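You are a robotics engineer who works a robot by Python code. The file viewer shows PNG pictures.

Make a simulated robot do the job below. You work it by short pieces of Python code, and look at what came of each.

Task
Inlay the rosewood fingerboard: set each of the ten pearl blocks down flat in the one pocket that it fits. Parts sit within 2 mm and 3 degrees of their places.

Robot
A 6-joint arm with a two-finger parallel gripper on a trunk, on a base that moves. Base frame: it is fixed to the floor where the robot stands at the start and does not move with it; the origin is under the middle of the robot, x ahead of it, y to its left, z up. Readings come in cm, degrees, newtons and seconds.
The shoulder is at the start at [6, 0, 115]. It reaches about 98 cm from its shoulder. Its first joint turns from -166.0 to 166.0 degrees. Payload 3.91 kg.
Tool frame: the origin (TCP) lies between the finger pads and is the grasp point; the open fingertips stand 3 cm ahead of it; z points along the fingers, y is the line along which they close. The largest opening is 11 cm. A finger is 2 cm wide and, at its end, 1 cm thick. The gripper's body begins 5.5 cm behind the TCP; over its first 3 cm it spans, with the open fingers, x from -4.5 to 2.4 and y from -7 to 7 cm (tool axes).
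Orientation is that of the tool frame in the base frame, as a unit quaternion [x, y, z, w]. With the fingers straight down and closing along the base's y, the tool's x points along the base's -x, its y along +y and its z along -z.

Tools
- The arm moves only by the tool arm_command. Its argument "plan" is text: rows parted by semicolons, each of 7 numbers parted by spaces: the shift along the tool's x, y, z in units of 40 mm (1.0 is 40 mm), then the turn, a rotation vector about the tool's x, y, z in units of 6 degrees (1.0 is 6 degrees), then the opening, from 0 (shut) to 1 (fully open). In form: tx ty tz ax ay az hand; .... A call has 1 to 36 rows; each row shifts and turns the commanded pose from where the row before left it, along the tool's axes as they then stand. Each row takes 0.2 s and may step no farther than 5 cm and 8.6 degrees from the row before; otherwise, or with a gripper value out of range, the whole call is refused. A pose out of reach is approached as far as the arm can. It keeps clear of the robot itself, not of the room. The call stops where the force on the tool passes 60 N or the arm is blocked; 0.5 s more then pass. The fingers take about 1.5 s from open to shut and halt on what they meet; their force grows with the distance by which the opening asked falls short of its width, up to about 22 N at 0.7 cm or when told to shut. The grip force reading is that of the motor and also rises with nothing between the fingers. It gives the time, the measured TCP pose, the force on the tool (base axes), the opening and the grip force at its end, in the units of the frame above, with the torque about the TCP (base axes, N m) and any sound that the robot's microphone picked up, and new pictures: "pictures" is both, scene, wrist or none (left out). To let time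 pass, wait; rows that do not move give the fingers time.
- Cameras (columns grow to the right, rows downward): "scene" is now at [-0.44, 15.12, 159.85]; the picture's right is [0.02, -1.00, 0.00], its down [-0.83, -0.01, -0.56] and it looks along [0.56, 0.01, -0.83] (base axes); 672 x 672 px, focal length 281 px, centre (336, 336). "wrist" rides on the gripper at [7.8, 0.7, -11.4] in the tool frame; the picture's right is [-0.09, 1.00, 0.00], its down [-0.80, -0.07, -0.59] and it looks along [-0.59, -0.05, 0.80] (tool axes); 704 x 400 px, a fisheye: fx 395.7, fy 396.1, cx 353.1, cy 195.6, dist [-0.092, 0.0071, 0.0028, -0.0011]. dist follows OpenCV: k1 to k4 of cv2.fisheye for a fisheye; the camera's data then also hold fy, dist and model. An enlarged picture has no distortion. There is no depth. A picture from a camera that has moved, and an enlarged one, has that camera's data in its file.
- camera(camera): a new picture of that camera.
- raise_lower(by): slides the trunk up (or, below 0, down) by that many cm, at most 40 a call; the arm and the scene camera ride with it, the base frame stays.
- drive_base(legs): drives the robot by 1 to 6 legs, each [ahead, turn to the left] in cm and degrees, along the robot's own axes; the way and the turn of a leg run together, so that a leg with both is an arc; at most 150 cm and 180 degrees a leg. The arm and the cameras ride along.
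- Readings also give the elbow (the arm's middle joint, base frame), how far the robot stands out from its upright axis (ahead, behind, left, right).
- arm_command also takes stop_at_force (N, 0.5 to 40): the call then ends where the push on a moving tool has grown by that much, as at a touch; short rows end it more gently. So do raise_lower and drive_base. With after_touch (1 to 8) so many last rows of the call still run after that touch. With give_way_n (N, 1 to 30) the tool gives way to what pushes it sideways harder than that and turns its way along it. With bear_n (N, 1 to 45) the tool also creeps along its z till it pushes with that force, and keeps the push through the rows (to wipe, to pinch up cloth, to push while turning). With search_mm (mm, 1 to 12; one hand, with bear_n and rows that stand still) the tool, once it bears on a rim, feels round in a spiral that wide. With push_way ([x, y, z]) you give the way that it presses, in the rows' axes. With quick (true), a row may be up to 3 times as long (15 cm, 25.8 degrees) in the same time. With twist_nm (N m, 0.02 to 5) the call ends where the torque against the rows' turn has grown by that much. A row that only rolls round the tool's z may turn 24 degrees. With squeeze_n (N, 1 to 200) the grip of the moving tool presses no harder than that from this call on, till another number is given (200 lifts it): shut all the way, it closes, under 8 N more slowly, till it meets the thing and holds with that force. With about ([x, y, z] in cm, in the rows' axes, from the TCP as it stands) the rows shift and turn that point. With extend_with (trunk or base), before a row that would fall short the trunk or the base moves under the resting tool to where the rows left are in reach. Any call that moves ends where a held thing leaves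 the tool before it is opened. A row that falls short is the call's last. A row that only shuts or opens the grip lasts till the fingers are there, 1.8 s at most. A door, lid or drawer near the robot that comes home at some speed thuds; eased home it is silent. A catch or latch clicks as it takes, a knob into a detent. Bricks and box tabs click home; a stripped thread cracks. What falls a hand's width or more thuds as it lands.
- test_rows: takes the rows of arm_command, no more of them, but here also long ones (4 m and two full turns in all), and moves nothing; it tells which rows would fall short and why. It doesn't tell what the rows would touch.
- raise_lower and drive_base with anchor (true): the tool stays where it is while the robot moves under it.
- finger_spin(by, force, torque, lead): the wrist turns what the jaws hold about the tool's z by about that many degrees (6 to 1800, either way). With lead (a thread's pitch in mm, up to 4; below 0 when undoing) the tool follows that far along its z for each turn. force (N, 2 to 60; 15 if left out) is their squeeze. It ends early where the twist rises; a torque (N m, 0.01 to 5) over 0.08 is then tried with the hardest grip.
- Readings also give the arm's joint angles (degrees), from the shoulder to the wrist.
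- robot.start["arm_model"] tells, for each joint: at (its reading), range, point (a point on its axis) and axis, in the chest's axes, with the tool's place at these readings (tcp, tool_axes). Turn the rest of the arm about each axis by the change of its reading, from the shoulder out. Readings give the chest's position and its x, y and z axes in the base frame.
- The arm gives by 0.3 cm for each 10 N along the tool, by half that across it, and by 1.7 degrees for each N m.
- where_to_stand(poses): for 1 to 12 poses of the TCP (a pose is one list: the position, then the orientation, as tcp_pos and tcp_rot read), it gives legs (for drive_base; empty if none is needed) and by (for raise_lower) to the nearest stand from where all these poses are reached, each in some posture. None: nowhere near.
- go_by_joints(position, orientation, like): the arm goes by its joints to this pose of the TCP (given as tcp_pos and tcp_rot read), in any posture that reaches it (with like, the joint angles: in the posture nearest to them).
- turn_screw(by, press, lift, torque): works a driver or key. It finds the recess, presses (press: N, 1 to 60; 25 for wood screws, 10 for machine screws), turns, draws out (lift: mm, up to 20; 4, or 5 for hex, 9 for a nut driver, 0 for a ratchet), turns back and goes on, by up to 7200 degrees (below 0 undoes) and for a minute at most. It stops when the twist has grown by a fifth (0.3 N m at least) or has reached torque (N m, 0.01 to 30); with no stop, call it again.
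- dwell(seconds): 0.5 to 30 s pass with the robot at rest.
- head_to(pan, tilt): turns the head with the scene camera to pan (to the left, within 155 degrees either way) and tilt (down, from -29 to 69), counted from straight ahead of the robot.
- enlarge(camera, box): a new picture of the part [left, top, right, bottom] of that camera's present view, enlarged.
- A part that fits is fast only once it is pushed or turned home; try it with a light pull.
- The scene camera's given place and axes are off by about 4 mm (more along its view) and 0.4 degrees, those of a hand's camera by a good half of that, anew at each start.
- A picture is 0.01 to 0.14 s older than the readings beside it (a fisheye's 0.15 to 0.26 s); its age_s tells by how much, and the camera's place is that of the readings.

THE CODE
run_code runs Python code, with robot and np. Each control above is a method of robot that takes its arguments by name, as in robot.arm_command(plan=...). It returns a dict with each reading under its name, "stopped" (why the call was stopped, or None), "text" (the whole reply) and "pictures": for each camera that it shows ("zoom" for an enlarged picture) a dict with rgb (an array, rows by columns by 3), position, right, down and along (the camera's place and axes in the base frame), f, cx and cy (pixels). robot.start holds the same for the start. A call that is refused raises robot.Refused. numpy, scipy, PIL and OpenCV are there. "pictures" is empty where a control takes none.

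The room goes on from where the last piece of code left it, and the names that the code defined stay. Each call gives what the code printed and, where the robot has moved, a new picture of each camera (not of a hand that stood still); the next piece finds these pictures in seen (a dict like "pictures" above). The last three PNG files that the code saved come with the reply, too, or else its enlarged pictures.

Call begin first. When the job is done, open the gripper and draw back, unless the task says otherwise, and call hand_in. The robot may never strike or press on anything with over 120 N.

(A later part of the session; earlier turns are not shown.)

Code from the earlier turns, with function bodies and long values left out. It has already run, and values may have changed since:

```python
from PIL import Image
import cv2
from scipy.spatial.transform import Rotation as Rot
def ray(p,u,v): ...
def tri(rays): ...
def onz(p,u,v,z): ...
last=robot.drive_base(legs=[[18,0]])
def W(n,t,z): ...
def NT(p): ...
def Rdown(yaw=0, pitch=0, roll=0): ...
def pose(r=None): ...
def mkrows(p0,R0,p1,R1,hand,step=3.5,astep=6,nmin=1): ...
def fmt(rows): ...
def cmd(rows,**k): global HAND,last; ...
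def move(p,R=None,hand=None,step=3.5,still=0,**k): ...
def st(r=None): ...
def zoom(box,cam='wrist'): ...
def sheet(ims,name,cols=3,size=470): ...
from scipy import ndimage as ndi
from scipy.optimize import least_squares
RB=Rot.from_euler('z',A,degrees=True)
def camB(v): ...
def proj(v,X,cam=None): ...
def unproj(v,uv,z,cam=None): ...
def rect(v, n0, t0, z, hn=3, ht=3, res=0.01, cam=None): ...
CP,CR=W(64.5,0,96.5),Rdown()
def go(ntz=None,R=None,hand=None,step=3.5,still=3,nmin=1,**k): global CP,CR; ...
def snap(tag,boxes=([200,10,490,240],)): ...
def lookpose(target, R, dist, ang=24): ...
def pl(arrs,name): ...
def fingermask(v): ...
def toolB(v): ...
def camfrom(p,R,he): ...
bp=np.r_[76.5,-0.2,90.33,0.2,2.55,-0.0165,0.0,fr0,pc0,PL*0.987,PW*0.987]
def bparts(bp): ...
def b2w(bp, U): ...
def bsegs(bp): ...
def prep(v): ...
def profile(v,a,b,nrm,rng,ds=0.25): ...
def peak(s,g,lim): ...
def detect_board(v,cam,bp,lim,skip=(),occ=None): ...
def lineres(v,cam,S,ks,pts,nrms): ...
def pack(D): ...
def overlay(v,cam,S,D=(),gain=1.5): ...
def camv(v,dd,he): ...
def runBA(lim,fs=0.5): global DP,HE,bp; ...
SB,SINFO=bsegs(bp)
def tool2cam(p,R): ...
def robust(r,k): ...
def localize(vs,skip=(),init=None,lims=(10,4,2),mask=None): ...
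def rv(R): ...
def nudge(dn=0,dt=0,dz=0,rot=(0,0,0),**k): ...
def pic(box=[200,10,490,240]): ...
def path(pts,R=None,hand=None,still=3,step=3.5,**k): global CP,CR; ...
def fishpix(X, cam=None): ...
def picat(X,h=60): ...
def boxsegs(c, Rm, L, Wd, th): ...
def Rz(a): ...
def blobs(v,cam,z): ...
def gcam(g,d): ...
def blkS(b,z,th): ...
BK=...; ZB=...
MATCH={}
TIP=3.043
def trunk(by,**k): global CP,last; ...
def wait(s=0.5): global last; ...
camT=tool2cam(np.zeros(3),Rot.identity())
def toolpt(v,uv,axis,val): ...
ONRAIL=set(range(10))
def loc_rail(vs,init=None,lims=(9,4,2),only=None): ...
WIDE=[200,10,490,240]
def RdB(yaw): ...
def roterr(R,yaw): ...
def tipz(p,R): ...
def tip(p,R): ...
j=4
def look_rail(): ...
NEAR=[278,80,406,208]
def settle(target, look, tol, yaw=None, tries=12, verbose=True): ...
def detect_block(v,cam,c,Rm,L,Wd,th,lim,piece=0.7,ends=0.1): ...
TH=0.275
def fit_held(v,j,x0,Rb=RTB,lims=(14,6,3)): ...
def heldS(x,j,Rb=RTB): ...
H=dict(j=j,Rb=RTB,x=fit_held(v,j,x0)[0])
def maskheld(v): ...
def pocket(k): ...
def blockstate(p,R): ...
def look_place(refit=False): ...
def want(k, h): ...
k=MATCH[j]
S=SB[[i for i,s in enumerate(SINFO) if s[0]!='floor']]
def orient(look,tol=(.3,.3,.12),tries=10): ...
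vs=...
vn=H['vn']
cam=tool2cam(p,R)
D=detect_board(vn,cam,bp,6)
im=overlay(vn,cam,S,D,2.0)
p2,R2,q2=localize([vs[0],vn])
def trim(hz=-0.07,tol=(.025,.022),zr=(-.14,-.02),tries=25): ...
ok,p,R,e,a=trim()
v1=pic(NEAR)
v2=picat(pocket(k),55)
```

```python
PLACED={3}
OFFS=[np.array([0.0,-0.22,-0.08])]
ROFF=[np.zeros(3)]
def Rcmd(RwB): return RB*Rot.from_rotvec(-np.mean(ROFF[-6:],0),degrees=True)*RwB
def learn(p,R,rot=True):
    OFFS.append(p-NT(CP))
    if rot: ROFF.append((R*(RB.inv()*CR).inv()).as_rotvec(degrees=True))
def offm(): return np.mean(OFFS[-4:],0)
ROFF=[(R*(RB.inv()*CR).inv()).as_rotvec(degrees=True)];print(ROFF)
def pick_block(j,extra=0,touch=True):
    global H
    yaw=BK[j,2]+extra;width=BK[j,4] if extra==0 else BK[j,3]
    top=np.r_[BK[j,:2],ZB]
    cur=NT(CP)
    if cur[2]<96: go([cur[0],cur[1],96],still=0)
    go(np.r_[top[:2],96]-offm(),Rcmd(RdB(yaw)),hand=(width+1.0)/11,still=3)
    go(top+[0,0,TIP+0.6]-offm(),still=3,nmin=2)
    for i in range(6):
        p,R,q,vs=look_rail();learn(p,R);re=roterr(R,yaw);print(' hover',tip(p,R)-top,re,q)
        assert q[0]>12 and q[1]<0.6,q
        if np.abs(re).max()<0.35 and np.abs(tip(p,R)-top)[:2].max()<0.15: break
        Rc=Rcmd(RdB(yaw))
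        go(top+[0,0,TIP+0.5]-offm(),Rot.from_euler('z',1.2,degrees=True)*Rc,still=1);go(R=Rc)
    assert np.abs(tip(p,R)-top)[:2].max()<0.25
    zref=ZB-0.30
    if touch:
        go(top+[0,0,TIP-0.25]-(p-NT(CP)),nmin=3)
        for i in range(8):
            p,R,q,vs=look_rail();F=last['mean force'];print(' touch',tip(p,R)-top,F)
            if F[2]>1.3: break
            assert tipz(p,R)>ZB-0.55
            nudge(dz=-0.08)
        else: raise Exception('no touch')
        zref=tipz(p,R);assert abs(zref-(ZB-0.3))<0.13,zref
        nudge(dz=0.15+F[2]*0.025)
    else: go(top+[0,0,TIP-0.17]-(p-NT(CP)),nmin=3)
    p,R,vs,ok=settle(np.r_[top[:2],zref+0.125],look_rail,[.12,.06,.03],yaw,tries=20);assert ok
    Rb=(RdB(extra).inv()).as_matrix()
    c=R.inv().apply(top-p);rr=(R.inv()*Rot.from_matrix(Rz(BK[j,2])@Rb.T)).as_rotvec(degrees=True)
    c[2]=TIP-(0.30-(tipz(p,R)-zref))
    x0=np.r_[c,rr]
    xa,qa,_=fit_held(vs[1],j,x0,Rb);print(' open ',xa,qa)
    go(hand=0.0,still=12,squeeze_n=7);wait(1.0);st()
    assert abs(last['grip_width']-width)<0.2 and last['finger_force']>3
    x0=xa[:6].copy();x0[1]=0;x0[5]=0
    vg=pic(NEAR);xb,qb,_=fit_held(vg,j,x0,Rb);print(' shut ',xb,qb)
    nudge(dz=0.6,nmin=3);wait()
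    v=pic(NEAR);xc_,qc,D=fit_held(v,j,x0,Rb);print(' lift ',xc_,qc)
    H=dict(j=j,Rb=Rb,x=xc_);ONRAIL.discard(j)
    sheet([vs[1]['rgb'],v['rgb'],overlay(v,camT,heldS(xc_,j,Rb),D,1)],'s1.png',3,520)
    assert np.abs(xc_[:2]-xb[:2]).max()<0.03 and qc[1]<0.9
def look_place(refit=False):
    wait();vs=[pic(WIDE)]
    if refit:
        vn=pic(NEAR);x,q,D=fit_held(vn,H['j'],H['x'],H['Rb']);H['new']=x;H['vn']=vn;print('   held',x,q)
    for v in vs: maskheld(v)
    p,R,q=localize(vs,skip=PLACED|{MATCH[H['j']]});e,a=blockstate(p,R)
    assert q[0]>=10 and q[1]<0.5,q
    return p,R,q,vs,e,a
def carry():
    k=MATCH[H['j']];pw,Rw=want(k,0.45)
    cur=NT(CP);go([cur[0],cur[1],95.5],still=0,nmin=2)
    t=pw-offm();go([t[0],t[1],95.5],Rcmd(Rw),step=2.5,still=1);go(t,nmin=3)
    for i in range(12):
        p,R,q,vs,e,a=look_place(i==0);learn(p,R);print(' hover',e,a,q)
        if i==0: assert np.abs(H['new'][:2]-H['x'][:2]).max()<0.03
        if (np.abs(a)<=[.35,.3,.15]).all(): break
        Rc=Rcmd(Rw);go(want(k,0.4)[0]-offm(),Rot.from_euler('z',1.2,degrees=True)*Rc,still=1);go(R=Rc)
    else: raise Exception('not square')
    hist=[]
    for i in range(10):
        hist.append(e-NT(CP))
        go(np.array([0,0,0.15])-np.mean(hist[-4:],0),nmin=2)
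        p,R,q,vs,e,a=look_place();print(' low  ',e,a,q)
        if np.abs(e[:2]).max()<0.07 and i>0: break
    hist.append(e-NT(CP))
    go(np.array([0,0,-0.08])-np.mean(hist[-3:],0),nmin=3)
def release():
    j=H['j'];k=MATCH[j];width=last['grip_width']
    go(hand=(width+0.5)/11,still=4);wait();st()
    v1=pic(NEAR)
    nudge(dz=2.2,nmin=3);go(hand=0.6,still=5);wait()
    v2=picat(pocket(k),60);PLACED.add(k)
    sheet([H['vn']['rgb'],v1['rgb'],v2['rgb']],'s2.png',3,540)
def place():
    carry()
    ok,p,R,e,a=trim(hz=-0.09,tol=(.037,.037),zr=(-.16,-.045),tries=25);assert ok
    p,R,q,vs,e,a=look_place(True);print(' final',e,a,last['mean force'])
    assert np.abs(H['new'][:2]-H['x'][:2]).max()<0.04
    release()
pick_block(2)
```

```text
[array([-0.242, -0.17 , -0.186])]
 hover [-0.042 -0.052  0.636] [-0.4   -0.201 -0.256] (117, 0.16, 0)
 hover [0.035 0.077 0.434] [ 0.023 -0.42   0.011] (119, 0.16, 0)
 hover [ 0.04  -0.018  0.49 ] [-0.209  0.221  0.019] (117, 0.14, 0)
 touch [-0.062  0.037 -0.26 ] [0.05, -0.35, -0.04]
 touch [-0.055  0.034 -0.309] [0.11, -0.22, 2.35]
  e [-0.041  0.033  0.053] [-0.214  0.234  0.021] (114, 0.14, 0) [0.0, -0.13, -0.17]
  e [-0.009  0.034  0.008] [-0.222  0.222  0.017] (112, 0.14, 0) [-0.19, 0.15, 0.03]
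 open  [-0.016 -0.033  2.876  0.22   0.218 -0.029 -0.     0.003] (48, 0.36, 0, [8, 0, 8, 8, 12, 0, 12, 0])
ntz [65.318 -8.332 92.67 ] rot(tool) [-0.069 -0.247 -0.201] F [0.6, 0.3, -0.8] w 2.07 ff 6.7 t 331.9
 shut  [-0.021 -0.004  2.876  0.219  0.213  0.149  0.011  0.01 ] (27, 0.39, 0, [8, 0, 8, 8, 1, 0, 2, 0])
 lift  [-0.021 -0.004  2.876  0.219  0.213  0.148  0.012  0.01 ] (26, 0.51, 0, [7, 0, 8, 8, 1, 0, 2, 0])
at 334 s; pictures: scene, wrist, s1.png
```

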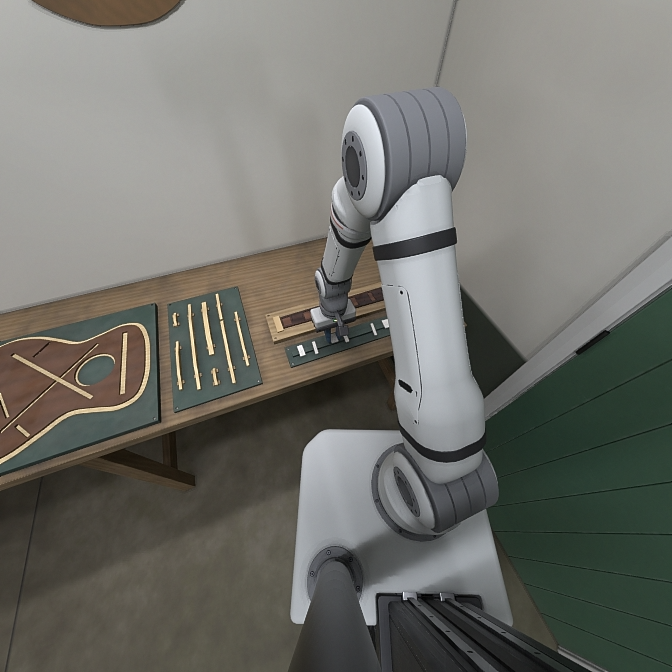

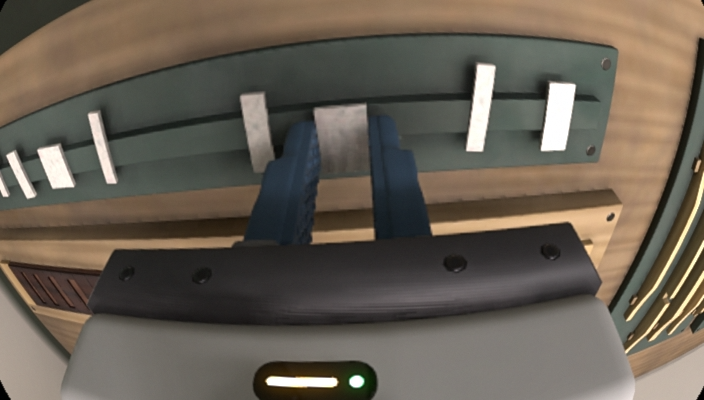

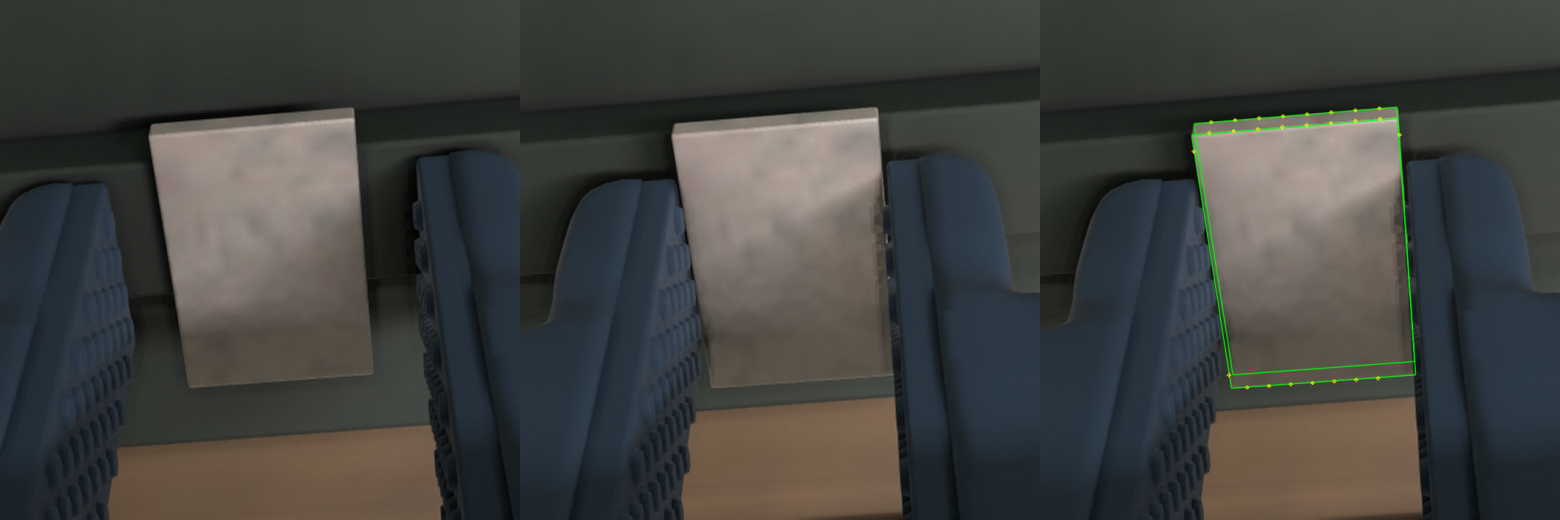

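```python
place()
```

```text
held [-0.02  -0.004  2.876  0.219  0.208  0.154  0.012  0.011] (25, 0.58, 0, [7, 0, 8, 8, 1, 0, 1, 0])
 hover [ 0.033 -0.09   0.375] [-0.222 -0.071 -0.277] (32, 0.11, 0)
 hover [-0.046 -0.045  0.369] [-0.229 -0.052 -0.013] (33, 0.11, 0)
 low   [0.017 0.045 0.172] [-0.236 -0.055 -0.017] (30, 0.1, 0)
 low   [0.017 0.046 0.172] [-0.24  -0.051 -0.021] (30, 0.11, 0)
   0 [ 0.053 -0.031 -0.104] [-0.227 -0.034 -0.02 ] (29, 0.12, 0) [-0.22, -0.08, 0.21]
   1 [ 0.006 -0.002 -0.11 ] [-0.237 -0.085 -0.039] (28, 0.12, 0) [0.89, 0.35, 0.6]
   held [-0.024 -0.005  2.876  0.219  0.209  0.198  0.004  0.012] (25, 0.61, 3, [7, 0, 8, 8, 1, 0, 1, 0])
 final [ 0.003 -0.    -0.108] [-0.216 -0.106 -0.03 ] [0.81, -0.1, 0.73]
ntz [76.46  -3.972 93.46 ] rot(tool) [-0.048 -0.359 -0.448] F [0.3, -0.2, 0.6] w 2.52 ff 0.1 t 348.5
at 353 s; pictures: scene, wrist, s2.png
```

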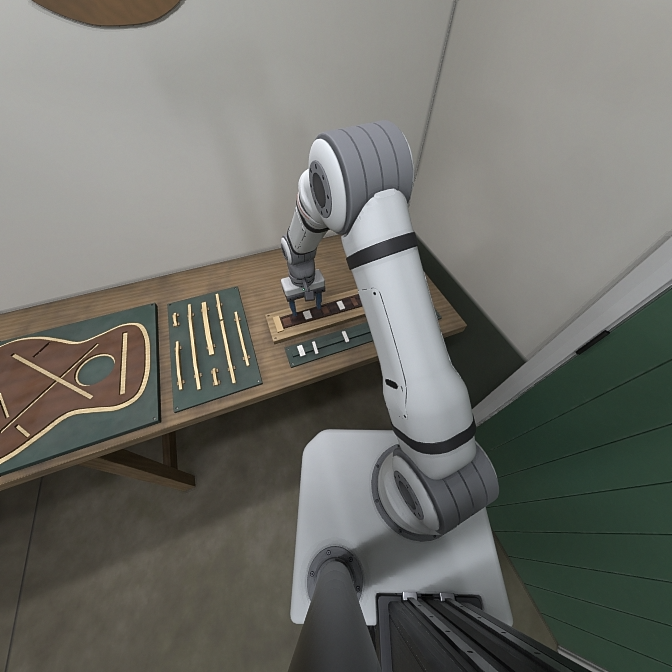

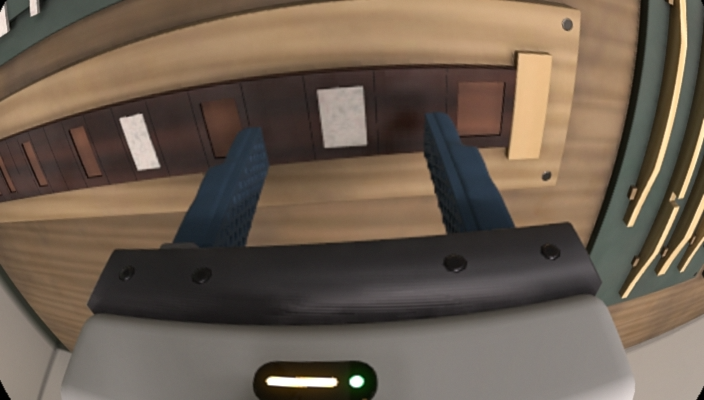

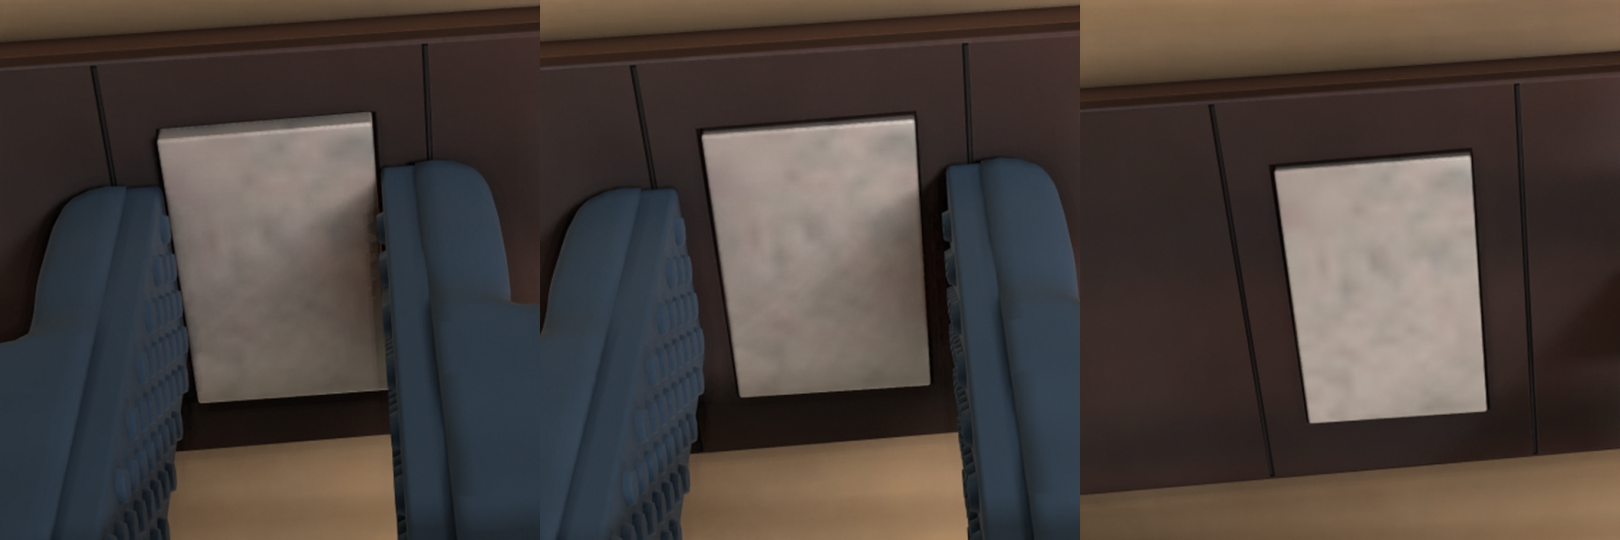

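```python
def detect_board(v,cam,bp,lim,skip=(),occ=None):
    prep(v);S,info=SB,SINFO;out=[];c=cam[0]
    front=((S-c)@cam[1][:,2]).min(1)>5
    UV=proj(v,S,cam)
    for k,(ty,j,o) in enumerate(info):
        if not front[k] or (ty in('rim','floor') and j in skip): continue
        a,b=UV[k]
        if max(a[0],b[0])<0 or min(a[0],b[0])>704 or max(a[1],b[1])<0 or min(a[1],b[1])>704: continue
        mid=S[k].mean(0);o3=np.array([o[0],o[1],0.]);pxcm=v['f']/np.linalg.norm(mid-c)
        d=(b-a)/np.linalg.norm(b-a);nrm=np.array([-d[1],d[0]])
        if (proj(v,mid+0.01*o3,cam)-proj(v,mid,cam))@nrm<0: nrm=-nrm
        wall=(proj(v,mid,cam)-proj(v,mid-[0,0,0.2],cam))@nrm
        if ty=='rim':
            if wall>2.5: kind='rimw'
            elif wall<-2: kind='rimo'
            else: continue
        elif ty=='floor':
            if wall<3.5: continue
            kind='floor'
        elif ty=='edge':
            if wall<0.3: continue
            kind='edge'
        else: kind='fret'
        Ln=np.linalg.norm(S[k][1]-S[k][0]);e=0.15/Ln if ty!='edge' else 0
        npc=max(1,int(round(Ln/0.65)));fs=np.linspace(e,1-e,npc+1)
        for f0,f1 in zip(fs[:-1],fs[1:]):
            pa,pb=proj(v,S[k][0]+np.outer([f0,f1],S[k][1]-S[k][0]),cam)
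            s,p=profile(v,pa,pb,nrm,lim+5)
            if s is None: continue
            lum=p.mean(1)
            if kind=='fret':
                if p[:,2].max()>105 and p[:,2].max()>2.2*np.median(p[:,2]):
                    # pearl close by: flatten it
                    lum=np.minimum(lum,np.median(lum)*1.1)
                sg=max(1.0,0.025*pxcm);g=ndi.gaussian_filter1d(lum,sg*4,order=2)*16*sg*sg;thr=1.0
            elif kind in('rimw','edge'): g=ndi.gaussian_filter1d(lum,2.5,order=1)*4;thr=2.0 if kind=='rimw' else 6
            elif kind=='floor': g=-ndi.gaussian_filter1d(lum,2.5,order=1)*4;thr=3
            else: g=-ndi.gaussian_filter1d(p[:,0],2.5,order=1)*4;thr=1.5
            off,stn=peak(s,g,lim)
            if off is None or stn<thr: continue
            out.append((k,kind,(pa+pb)/2+off*nrm,nrm,off))
    return out
cur=NT(CP);go([cur[0],cur[1],98],still=0)
go([68,-22,98],Rdown(87),still=0)
pick_block(6,extra=90,touch=False)
```

```text
hover [-0.128 -0.009  0.731] [-0.203 -0.149 -0.101] (125, 0.18, 2)
  e [-0.027  0.085  0.016] [-0.103 -0.218 -0.1  ] (126, 0.26, 4) [0.11, 0.4, -0.21]
  e [ 0.044 -0.044 -0.013] [-0.139 -0.248 -0.099] (123, 0.22, 5) [-0.59, 0.02, -0.15]
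 open  [-0.043  0.047  2.855  0.257  0.129  0.101 -0.003 -0.004] (54, 0.18, 1, [9, 0, 9, 0, 12, 0, 12, 12])
ntz [ 65.227 -25.979  92.75 ] rot(tool) [  0.296  -0.201 -87.358] F [0.4, -0.3, 0.7] w 2.87 ff 6.2 t 368.2
 shut  [-0.088  0.     2.855  0.255  0.129  0.629  0.     0.009] (36, 0.41, 2, [0, 0, 0, 0, 12, 0, 12, 12])
 lift  [-0.088  0.007  2.855  0.255  0.131  0.675  0.     0.009] (34, 0.33, 3, [0, 0, 1, 0, 12, 0, 9, 12])
at 370 s; pictures: scene, wrist, s1.png
```

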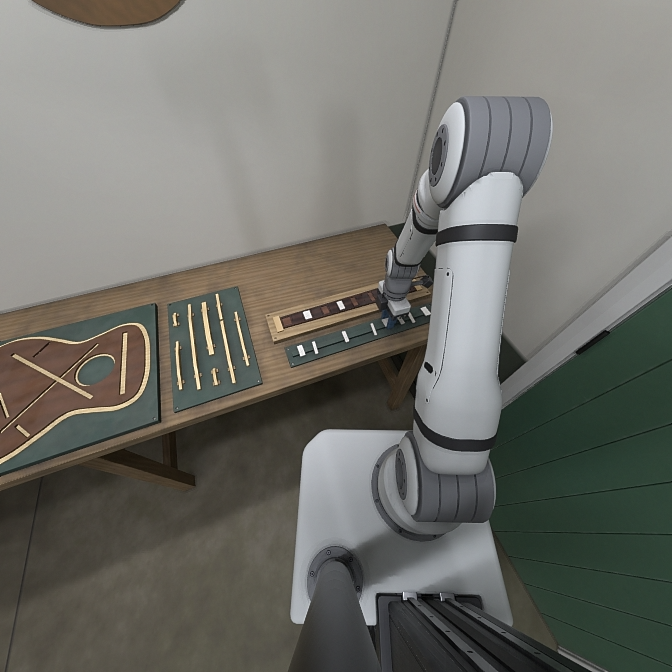

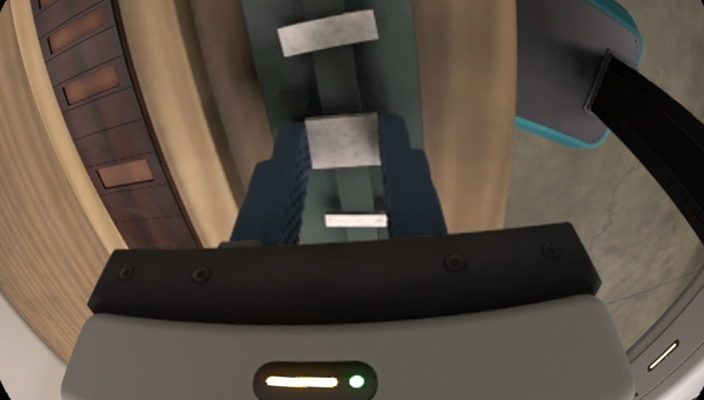

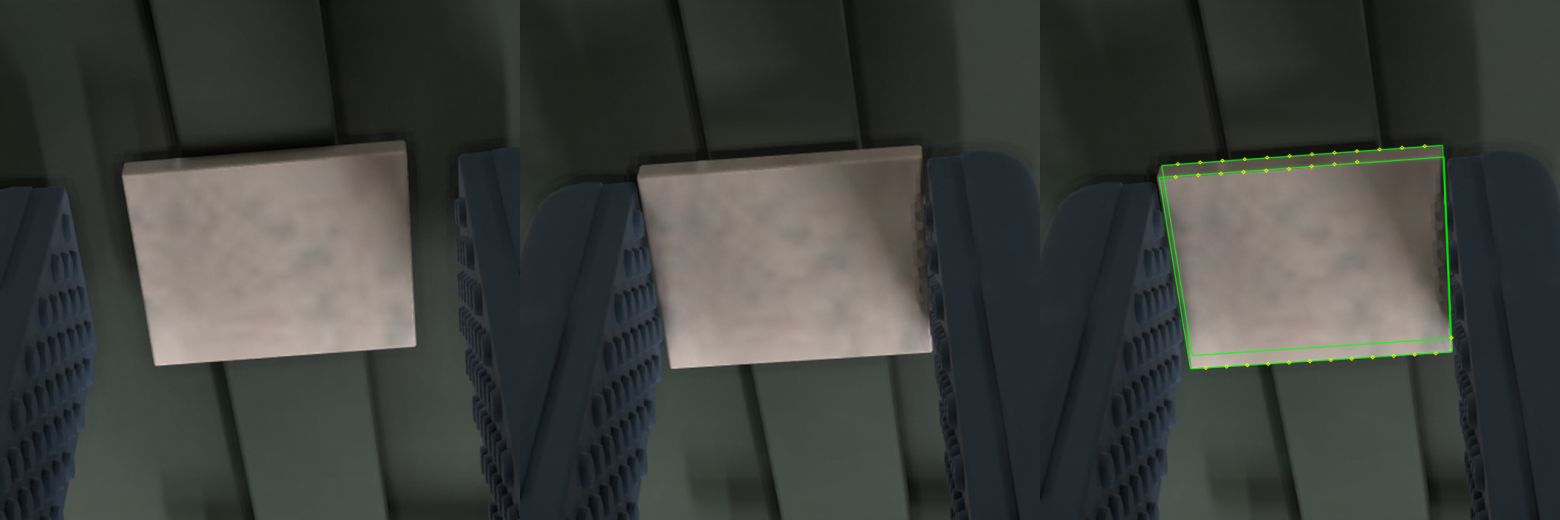

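```python
def fit_free(v,j,x0,Rb,sig=(.3,.1,.3,3,3,3),dLW=(0,0)):
    v=dict(v);v.pop('f32',None);v['fm']=np.zeros((704,704),bool);prep(v)
    x=np.array(x0[:6]);x00=x.copy()
    def args(x): return x[:3],Rot.from_rotvec(x[3:6],degrees=True).as_matrix()@Rb,BK[j,3]+dLW[0],BK[j,4]+dLW[1],TH
    for lim in (3,2.5):
        D=detect_block(v,camT,*args(x),lim,piece=0.15,ends=0.05);D=[d for d in D if d[1]!='top'];P=pack(D)
        def res(x,parts=False):
            r=lineres(v,camT,boxsegs(*args(x)),*P[:3])
            if parts: return r
            return np.r_[robust(r,.4)/0.3,(x-x00)/sig]
        x=least_squares(res,x,method='lm').x
    r=res(x,True)
    return x,(len(r),round(float(1.48*np.median(np.abs(r))),2),int((np.abs(r)>1).sum()),np.bincount(P[0],minlength=8).tolist()),D,r
v=pic(NEAR)
x,q,D,r=fit_free(v,6,H['x'],H['Rb']);print(x,q)
for s_ in range(8): print(s_,np.round([rr for d,rr in zip(D,r) if d[0]==s_],1))
Image.fromarray(cv2.resize(overlay(v,camT,np.zeros((0,2,3)),D,1.4)[160:540,110:610],None,fx=2.8,fy=2.8,interpolation=cv2.INTER_CUBIC)).save('s1.png')
```

```text
[-0.115 -0.017  2.913 -1.766 -1.046 -0.323] (57, 0.2, 2, [15, 0, 4, 0, 19, 0, 0, 19])
0 [ 0.6  0.5  0.   0.2  0.4 -0.3 -0.2 -0.5 -0.2 -0.4 -0.8 -0.6  0.1  0.6  1.1]
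1 []
2 [-0.  -0.2  0.   1.4]
3 []
4 [-0.2 -0.1 -0.  -0.1 -0.1 -0.   0.  -0.  -0.1  0.   0.   0.  -0.   0.2  0.1  0.1  0.1  0.2  0.2]
5 []
6 []
7 [-0.2 -0.2 -0.1 -0.1 -0.1 -0.1 -0.  -0.  -0.   0.   0.   0.   0.   0.1  0.2  0.2  0.1  0.1  0.2]
at 370 s; pictures: s1.png
```

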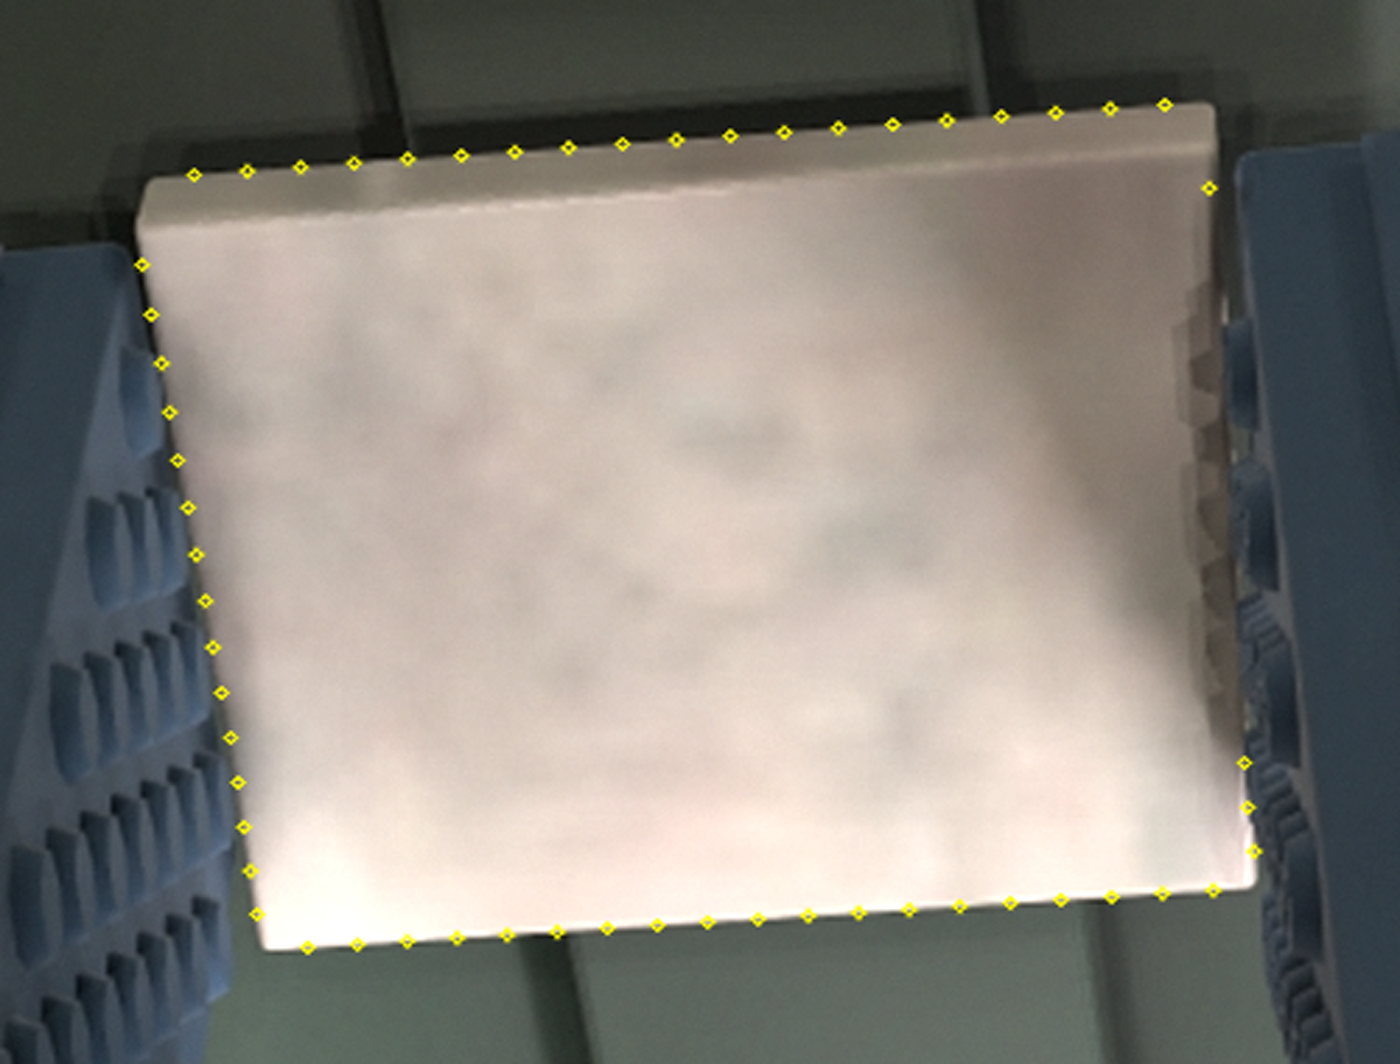

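```python
def look_rail2():
    wait();vs=[pic(WIDE)]
    for v in vs: maskheld(v)
    p,R,q=loc_rail(vs);return p,R,q,vs
nudge(dz=-0.42,nmin=3)
for i in range(7):
    p,R,q,vs=look_rail2();F=last['mean force'];print(tip(p,R)-np.r_[BK[6,:2],ZB],q,F)
    if F[2]>1.3 or tipz(p,R)<ZB-0.36: break
    nudge(dz=-0.07)
prot=tipz(p,R)-(ZB-0.30);print('protrusion',prot)
nudge(dz=0.6,nmin=2);wait()
v=pic(NEAR);print(fit_held(v,6,H['x'],H['Rb'])[:2]);print(fit_free(v,6,H['x'],H['Rb'])[:2])
```

```text
[ 0.089 -0.026 -0.252] (33, 0.23, 0) [0.54, 0.1, -0.36]
[ 0.032 -0.003 -0.302] (33, 0.23, 0) [0.28, -0.34, -0.31]
[ 0.027 -0.023 -0.246] (52, 0.19, 3) [-0.48, 0.06, 0.0]
[ 0.028 -0.023 -0.245] (51, 0.19, 3) [0.13, -0.13, 0.01]
[ 0.037 -0.026 -0.267] (50, 0.16, 3) [-0.4, 0.06, 2.72]
protrusion 0.033303068712911
(array([-0.094,  0.007,  2.854,  0.254,  0.131,  0.421, -0.   ,  0.011]), (35, 0.36, 6, [0, 0, 0, 0, 12, 0, 11, 12]))
(array([-0.088, -0.004,  2.849, -1.001, -0.502, -0.171]), (56, 0.12, 3, [15, 0, 3, 0, 19, 0, 0, 19]))
at 379 s; pictures: scene, wrist, 641_zoom.png, 644_zoom.png, 647_zoom.png
```

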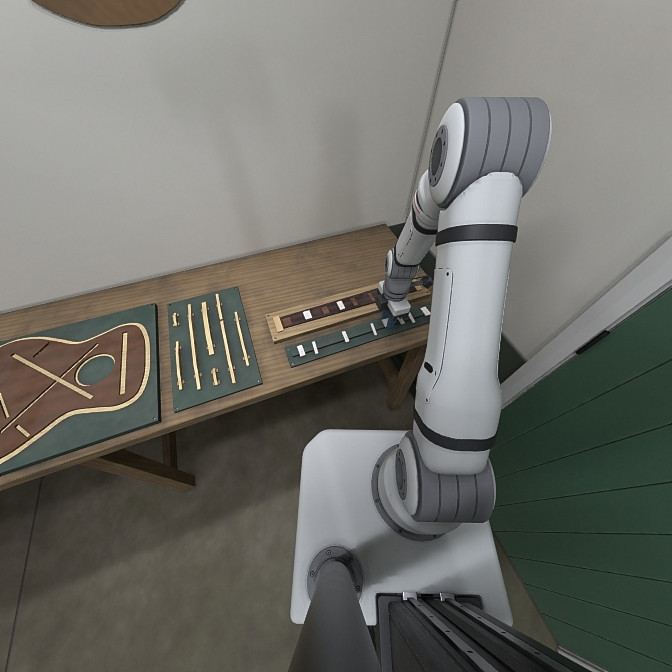

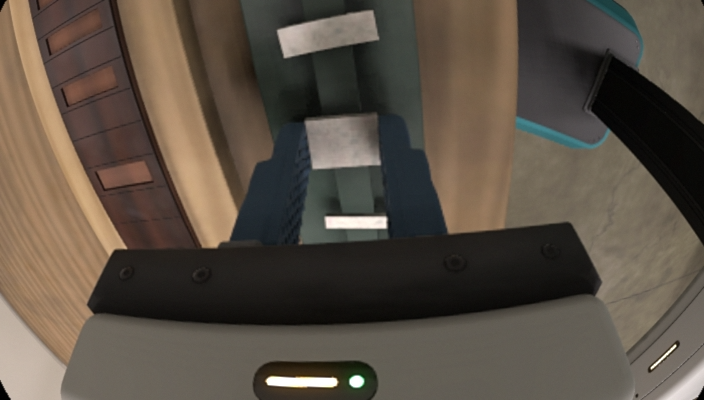

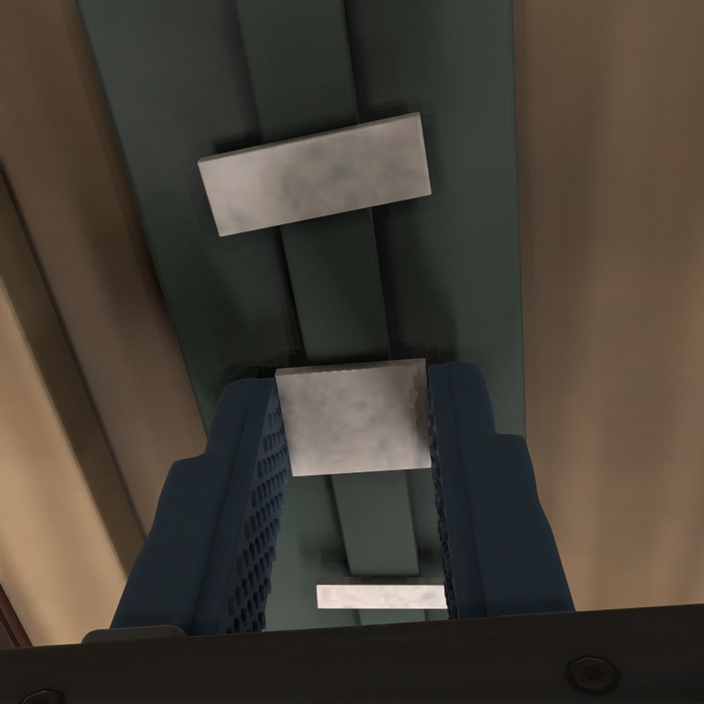

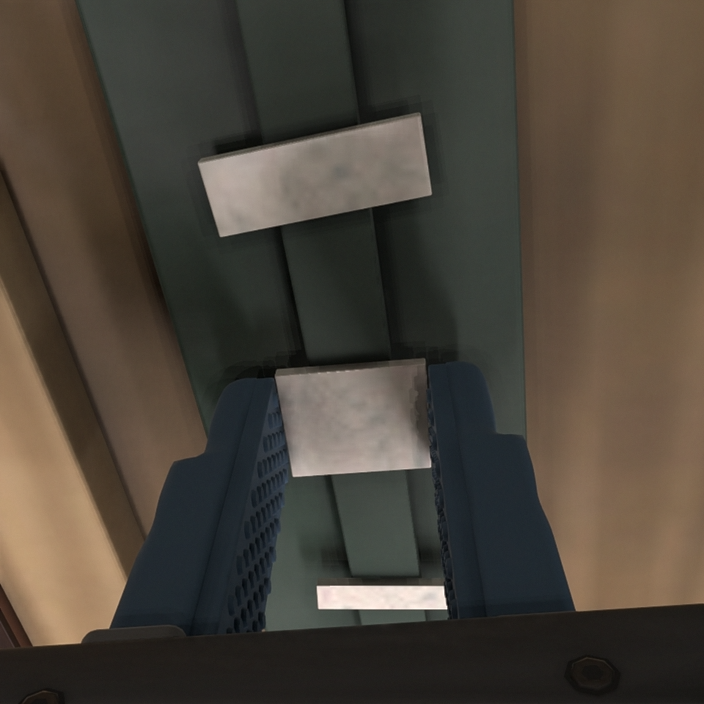

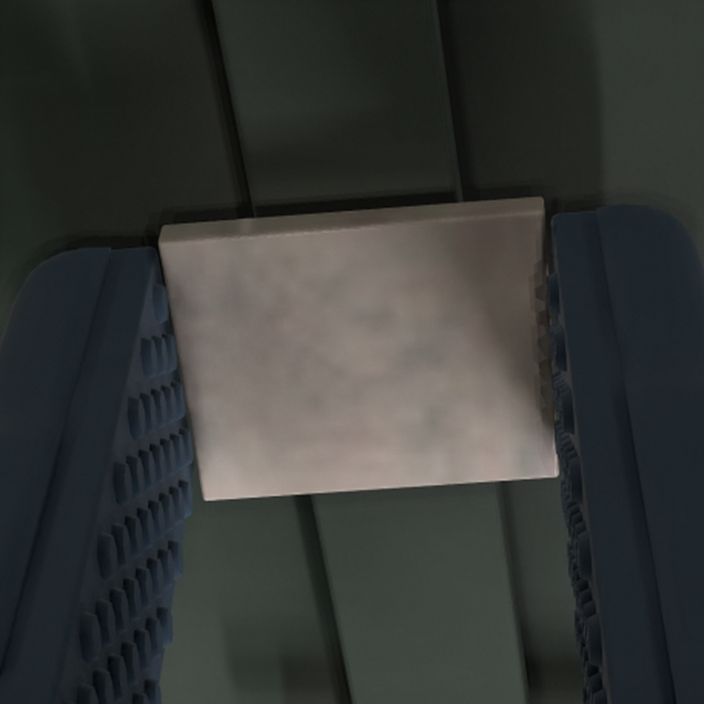

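```python
nudge(dz=-0.52,nmin=4)
for i in range(5):
    p,R,q,vs=look_rail2();F=last['mean force'];print(tip(p,R)-np.r_[BK[6,:2],ZB],q,F)
    if F[2]>0.9 or tipz(p,R)<ZB-0.245: break
    nudge(dz=-0.06)
go(hand=(BK[6,3]+0.7)/11,still=5);nudge(dz=0.2);wait();st()
def remeasure(j,Rb):
    vs=[pic(WIDE),pic(NEAR)]
    p,R,q=loc_rail(vs[:1],only=ONRAIL-{j})
    c=R.inv().apply(np.r_[BK[j,:2],ZB]-p);rr=(R.inv()*Rot.from_matrix(Rz(BK[j,2])@Rb.T)).as_rotvec(degrees=True)
    x,qq,D=fit_held(vs[1],j,np.r_[c,rr],Rb,lims=(22,8,3))
    cw=p+R.apply(x[:3]);yw=(R*Rot.from_rotvec(x[3:6],degrees=True)*Rot.from_matrix(Rb)).as_rotvec(degrees=True)
    print('was',BK[j,:3],'now',cw,yw,q,qq,x);BK[j,:2]=cw[:2];BK[j,2]=yw[2]
    return vs
vs=remeasure(6,H['Rb']);ONRAIL.add(6)
p,R,vs,ok=settle(np.r_[BK[6,:2],ZB-0.15],look_rail,[.03,.1,.025],BK[6,2]+90,tries=25);print(ok)
```

```text
[ 0.038 -0.024 -0.416] (33, 0.26, 0) [0.58, 0.23, 0.05]
ntz [ 65.062 -25.88   93.01 ] rot(tool) [  0.148  -0.1   -87.358] F [0.3, -0.7, 0.4] w 3.58 ff 0.0 t 384.0
was [ 65.04  -25.903  -2.827] now [ 65.003 -25.868  89.95 ] [-0.002 -0.002 -2.732] (56, 0.12, 2) (54, 0.24, 1, [9, 0, 9, 0, 12, 0, 12, 12]) [-0.06   0.047  2.981 -0.078  0.034  0.032 -0.004 -0.005]
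  e [ 0.042 -0.066  0.095] [-0.007  0.113 -0.031] (122, 0.21, 5) [0.09, -0.06, 0.04]
  e [-0.036 -0.037 -0.028] [-0.017  0.07  -0.031] (122, 0.22, 5) [0.43, 0.33, 0.13]
  e [-0.036 -0.036 -0.028] [-0.02   0.068 -0.033] (121, 0.22, 5) [0.36, -0.1, -0.31]
  e [ 0.107  0.017 -0.052] [ 0.003  0.1   -0.026] (122, 0.24, 4) [-0.31, 0.22, -0.35]
  e [0.029 0.047 0.023] [ 0.     0.064 -0.031] (123, 0.23, 4) [0.44, -0.02, 0.12]
True
at 390 s; pictures: scene, wrist, 671_zoom.png, 674_zoom.png, 675_zoom.png
```

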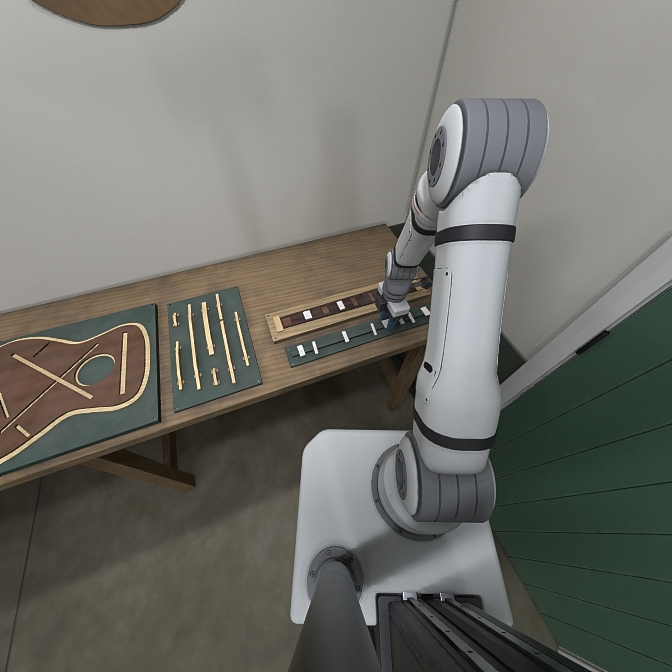

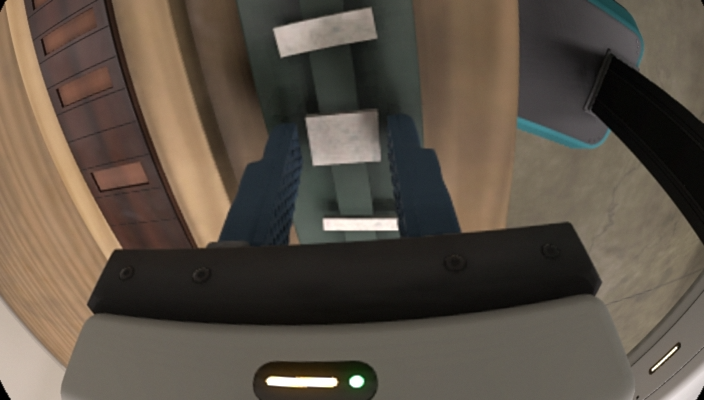

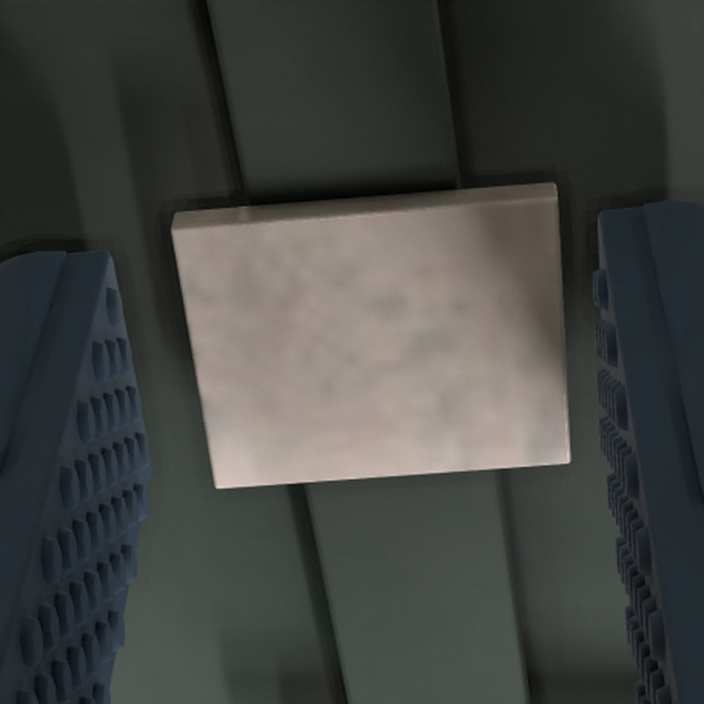

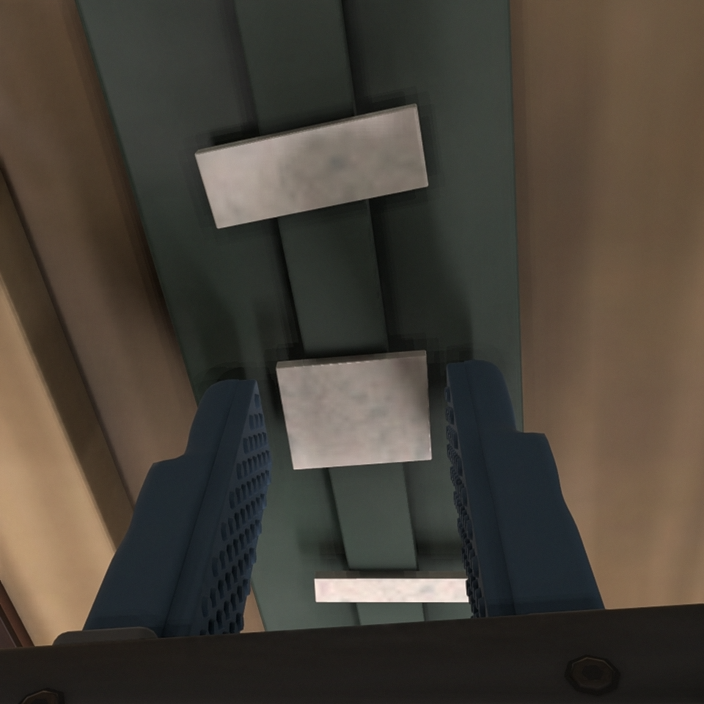

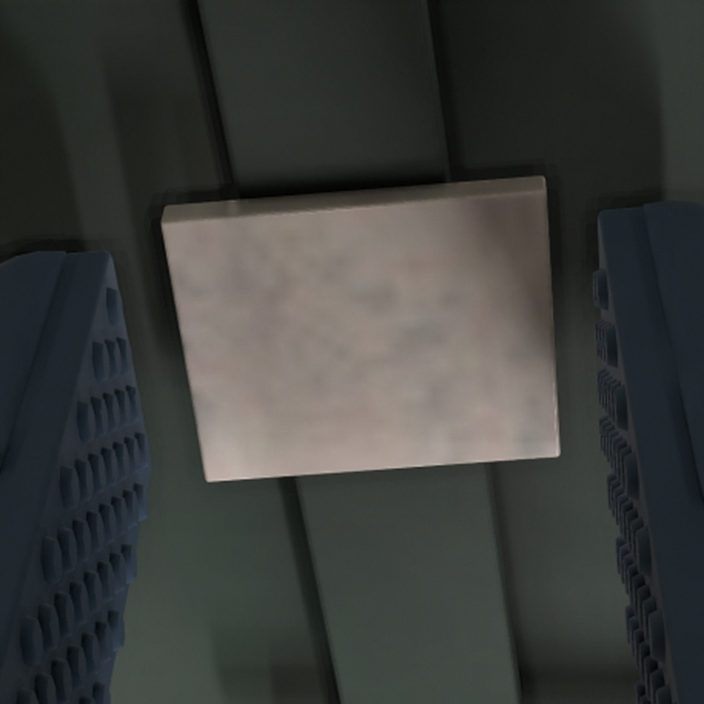

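```python
j=6;Rb=H['Rb'];top=np.r_[BK[j,:2],ZB]
c=R.inv().apply(top-p);rr=(R.inv()*Rot.from_matrix(Rz(BK[j,2])@Rb.T)).as_rotvec(degrees=True)
x0=np.r_[c,rr]
xa,qa,_=fit_held(vs[1],j,x0,Rb);print(' open ',xa,qa)
go(hand=0.0,still=10,squeeze_n=7);wait(1.0);st()
x0=xa[:6].copy();x0[1]=0;x0[5]=0
vg=pic(NEAR);xb,qb,_=fit_held(vg,j,x0,Rb);print(' shut ',xb,qb)
vw=pic(WIDE);p2,R2,q2=loc_rail([vw],only=ONRAIL-{j});print(tip(p2,R2)-top,q2,'before',tip(*loc_rail(vs[:1],only=ONRAIL-{j})[:2])-top)
nudge(dz=0.6,nmin=3);wait()
v=pic(NEAR);xc_,qc,D=fit_held(v,j,x0,Rb);print(' lift ',xc_,qc)
H=dict(j=j,Rb=Rb,x=xc_);ONRAIL.discard(j)
sheet([vs[1]['rgb'],v['rgb'],overlay(v,camT,heldS(xc_,j,Rb),D,1)],'s1.png',3,520)
```

```text
open  [ 0.047  0.027  2.916 -0.064  0.005  0.023 -0.002 -0.004] (54, 0.25, 2, [9, 0, 9, 0, 12, 0, 12, 12])
ntz [ 64.95  -25.836  92.94 ] rot(tool) [  0.172  -0.225 -87.358] F [-0.1, 0.3, -0.2] w 2.86 ff 6.3 t 394.1
 shut  [ 0.052  0.     2.916 -0.065  0.006 -0.071 -0.    -0.006] (36, 0.31, 2, [0, 0, 0, 0, 12, 0, 12, 12])
[ 0.055  0.068 -0.306] (33, 0.25, 0) before [ 0.049  0.065 -0.323]
 lift  [ 0.051  0.     2.916 -0.064  0.008 -0.033 -0.    -0.007] (33, 0.23, 2, [0, 0, 0, 0, 12, 0, 9, 12])
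at 396 s; pictures: scene, wrist, s1.png
```

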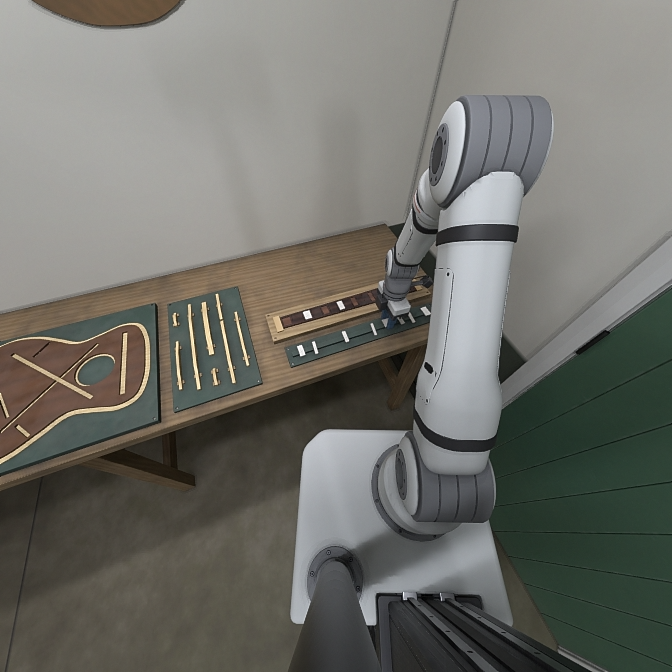

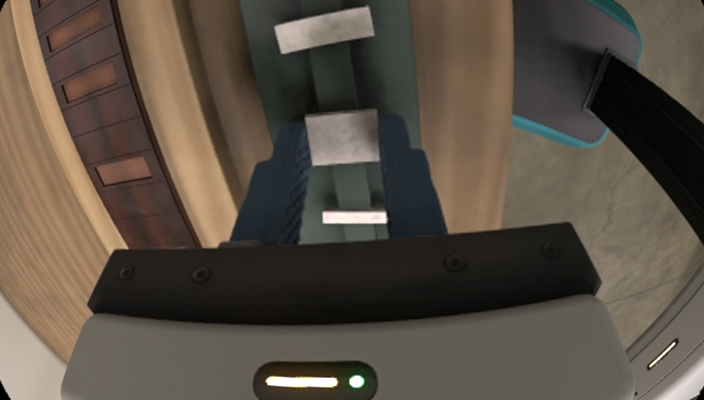

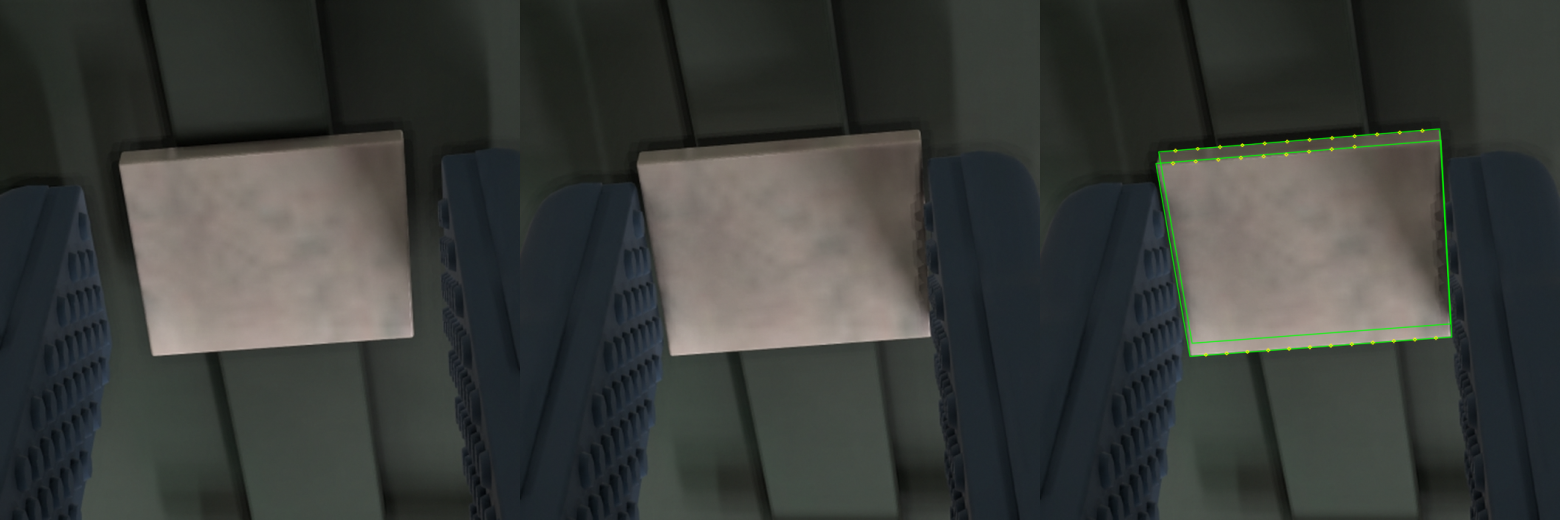

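```python
k=0;pw,Rw=want(k,0.6)
cur=NT(CP);go([cur[0],cur[1],96],still=0,nmin=2)
t=pw-offm();go([t[0],t[1],96],Rcmd(Rw),step=2.5,still=1);go(t,nmin=3)
p,R,q,vs,e,a=look_place(True);learn(p,R);print(e,a,q,NT(last['tcp_pos'])-p)
cam=tool2cam(p,R);D=detect_board(vs[0],cam,bp,2,PLACED)
print([(SINFO[d[0]][0],SINFO[d[0]][2],round(d[4],1)) for d in D if SINFO[d[0]][0]!='fret'])
sheet([overlay(vs[0],cam,S,D),overlay(H['vn'],cam,S)],'s1.png',2,704)
```

```text
held [ 0.053  0.005  2.916 -0.065  0.009 -0.055 -0.002 -0.008] (39, 0.26, 1, [1, 0, 2, 0, 12, 0, 12, 12])
[0.012 0.05  0.667] [0.37  0.455 0.178] (29, 0.19, 2) [0.001 0.013 0.033]
[('rim', (0, -1), np.float64(0.9)), ('rim', (0, -1), np.float64(0.6)), ('edge', (1, 0), np.float64(-0.1)), ('edge', (1, 0), np.float64(-0.1)), ('edge', (1, 0), np.float64(-0.0)), ('edge', (1, 0), np.float64(0.0)), ('edge', (1, 0), np.float64(0.1)), ('edge', (1, 0), np.float64(0.2)), ('edge', (1, 0), np.float64(0.2)), ('edge', (1, 0), np.float64(0.1)), ('edge', (-1, 0), np.float64(0.1)), ('edge', (-1, 0), np.float64(0.1)), ('edge', (-1, 0), np.float64(0.1)), ('edge', (-1, 0), np.float64(0.1)), ('edge', (-1, 0), np.float64(0.0)), ('edge', (-1, 0), np.float64(-0.1)), ('edge', (-1, 0), np.float64(-0.1)), ('edge', (-1, 0), np.float64(0.0)), ('edge', (-1, 0), np.float64(-0.1))]
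at 402 s; pictures: scene, wrist, s1.png
```

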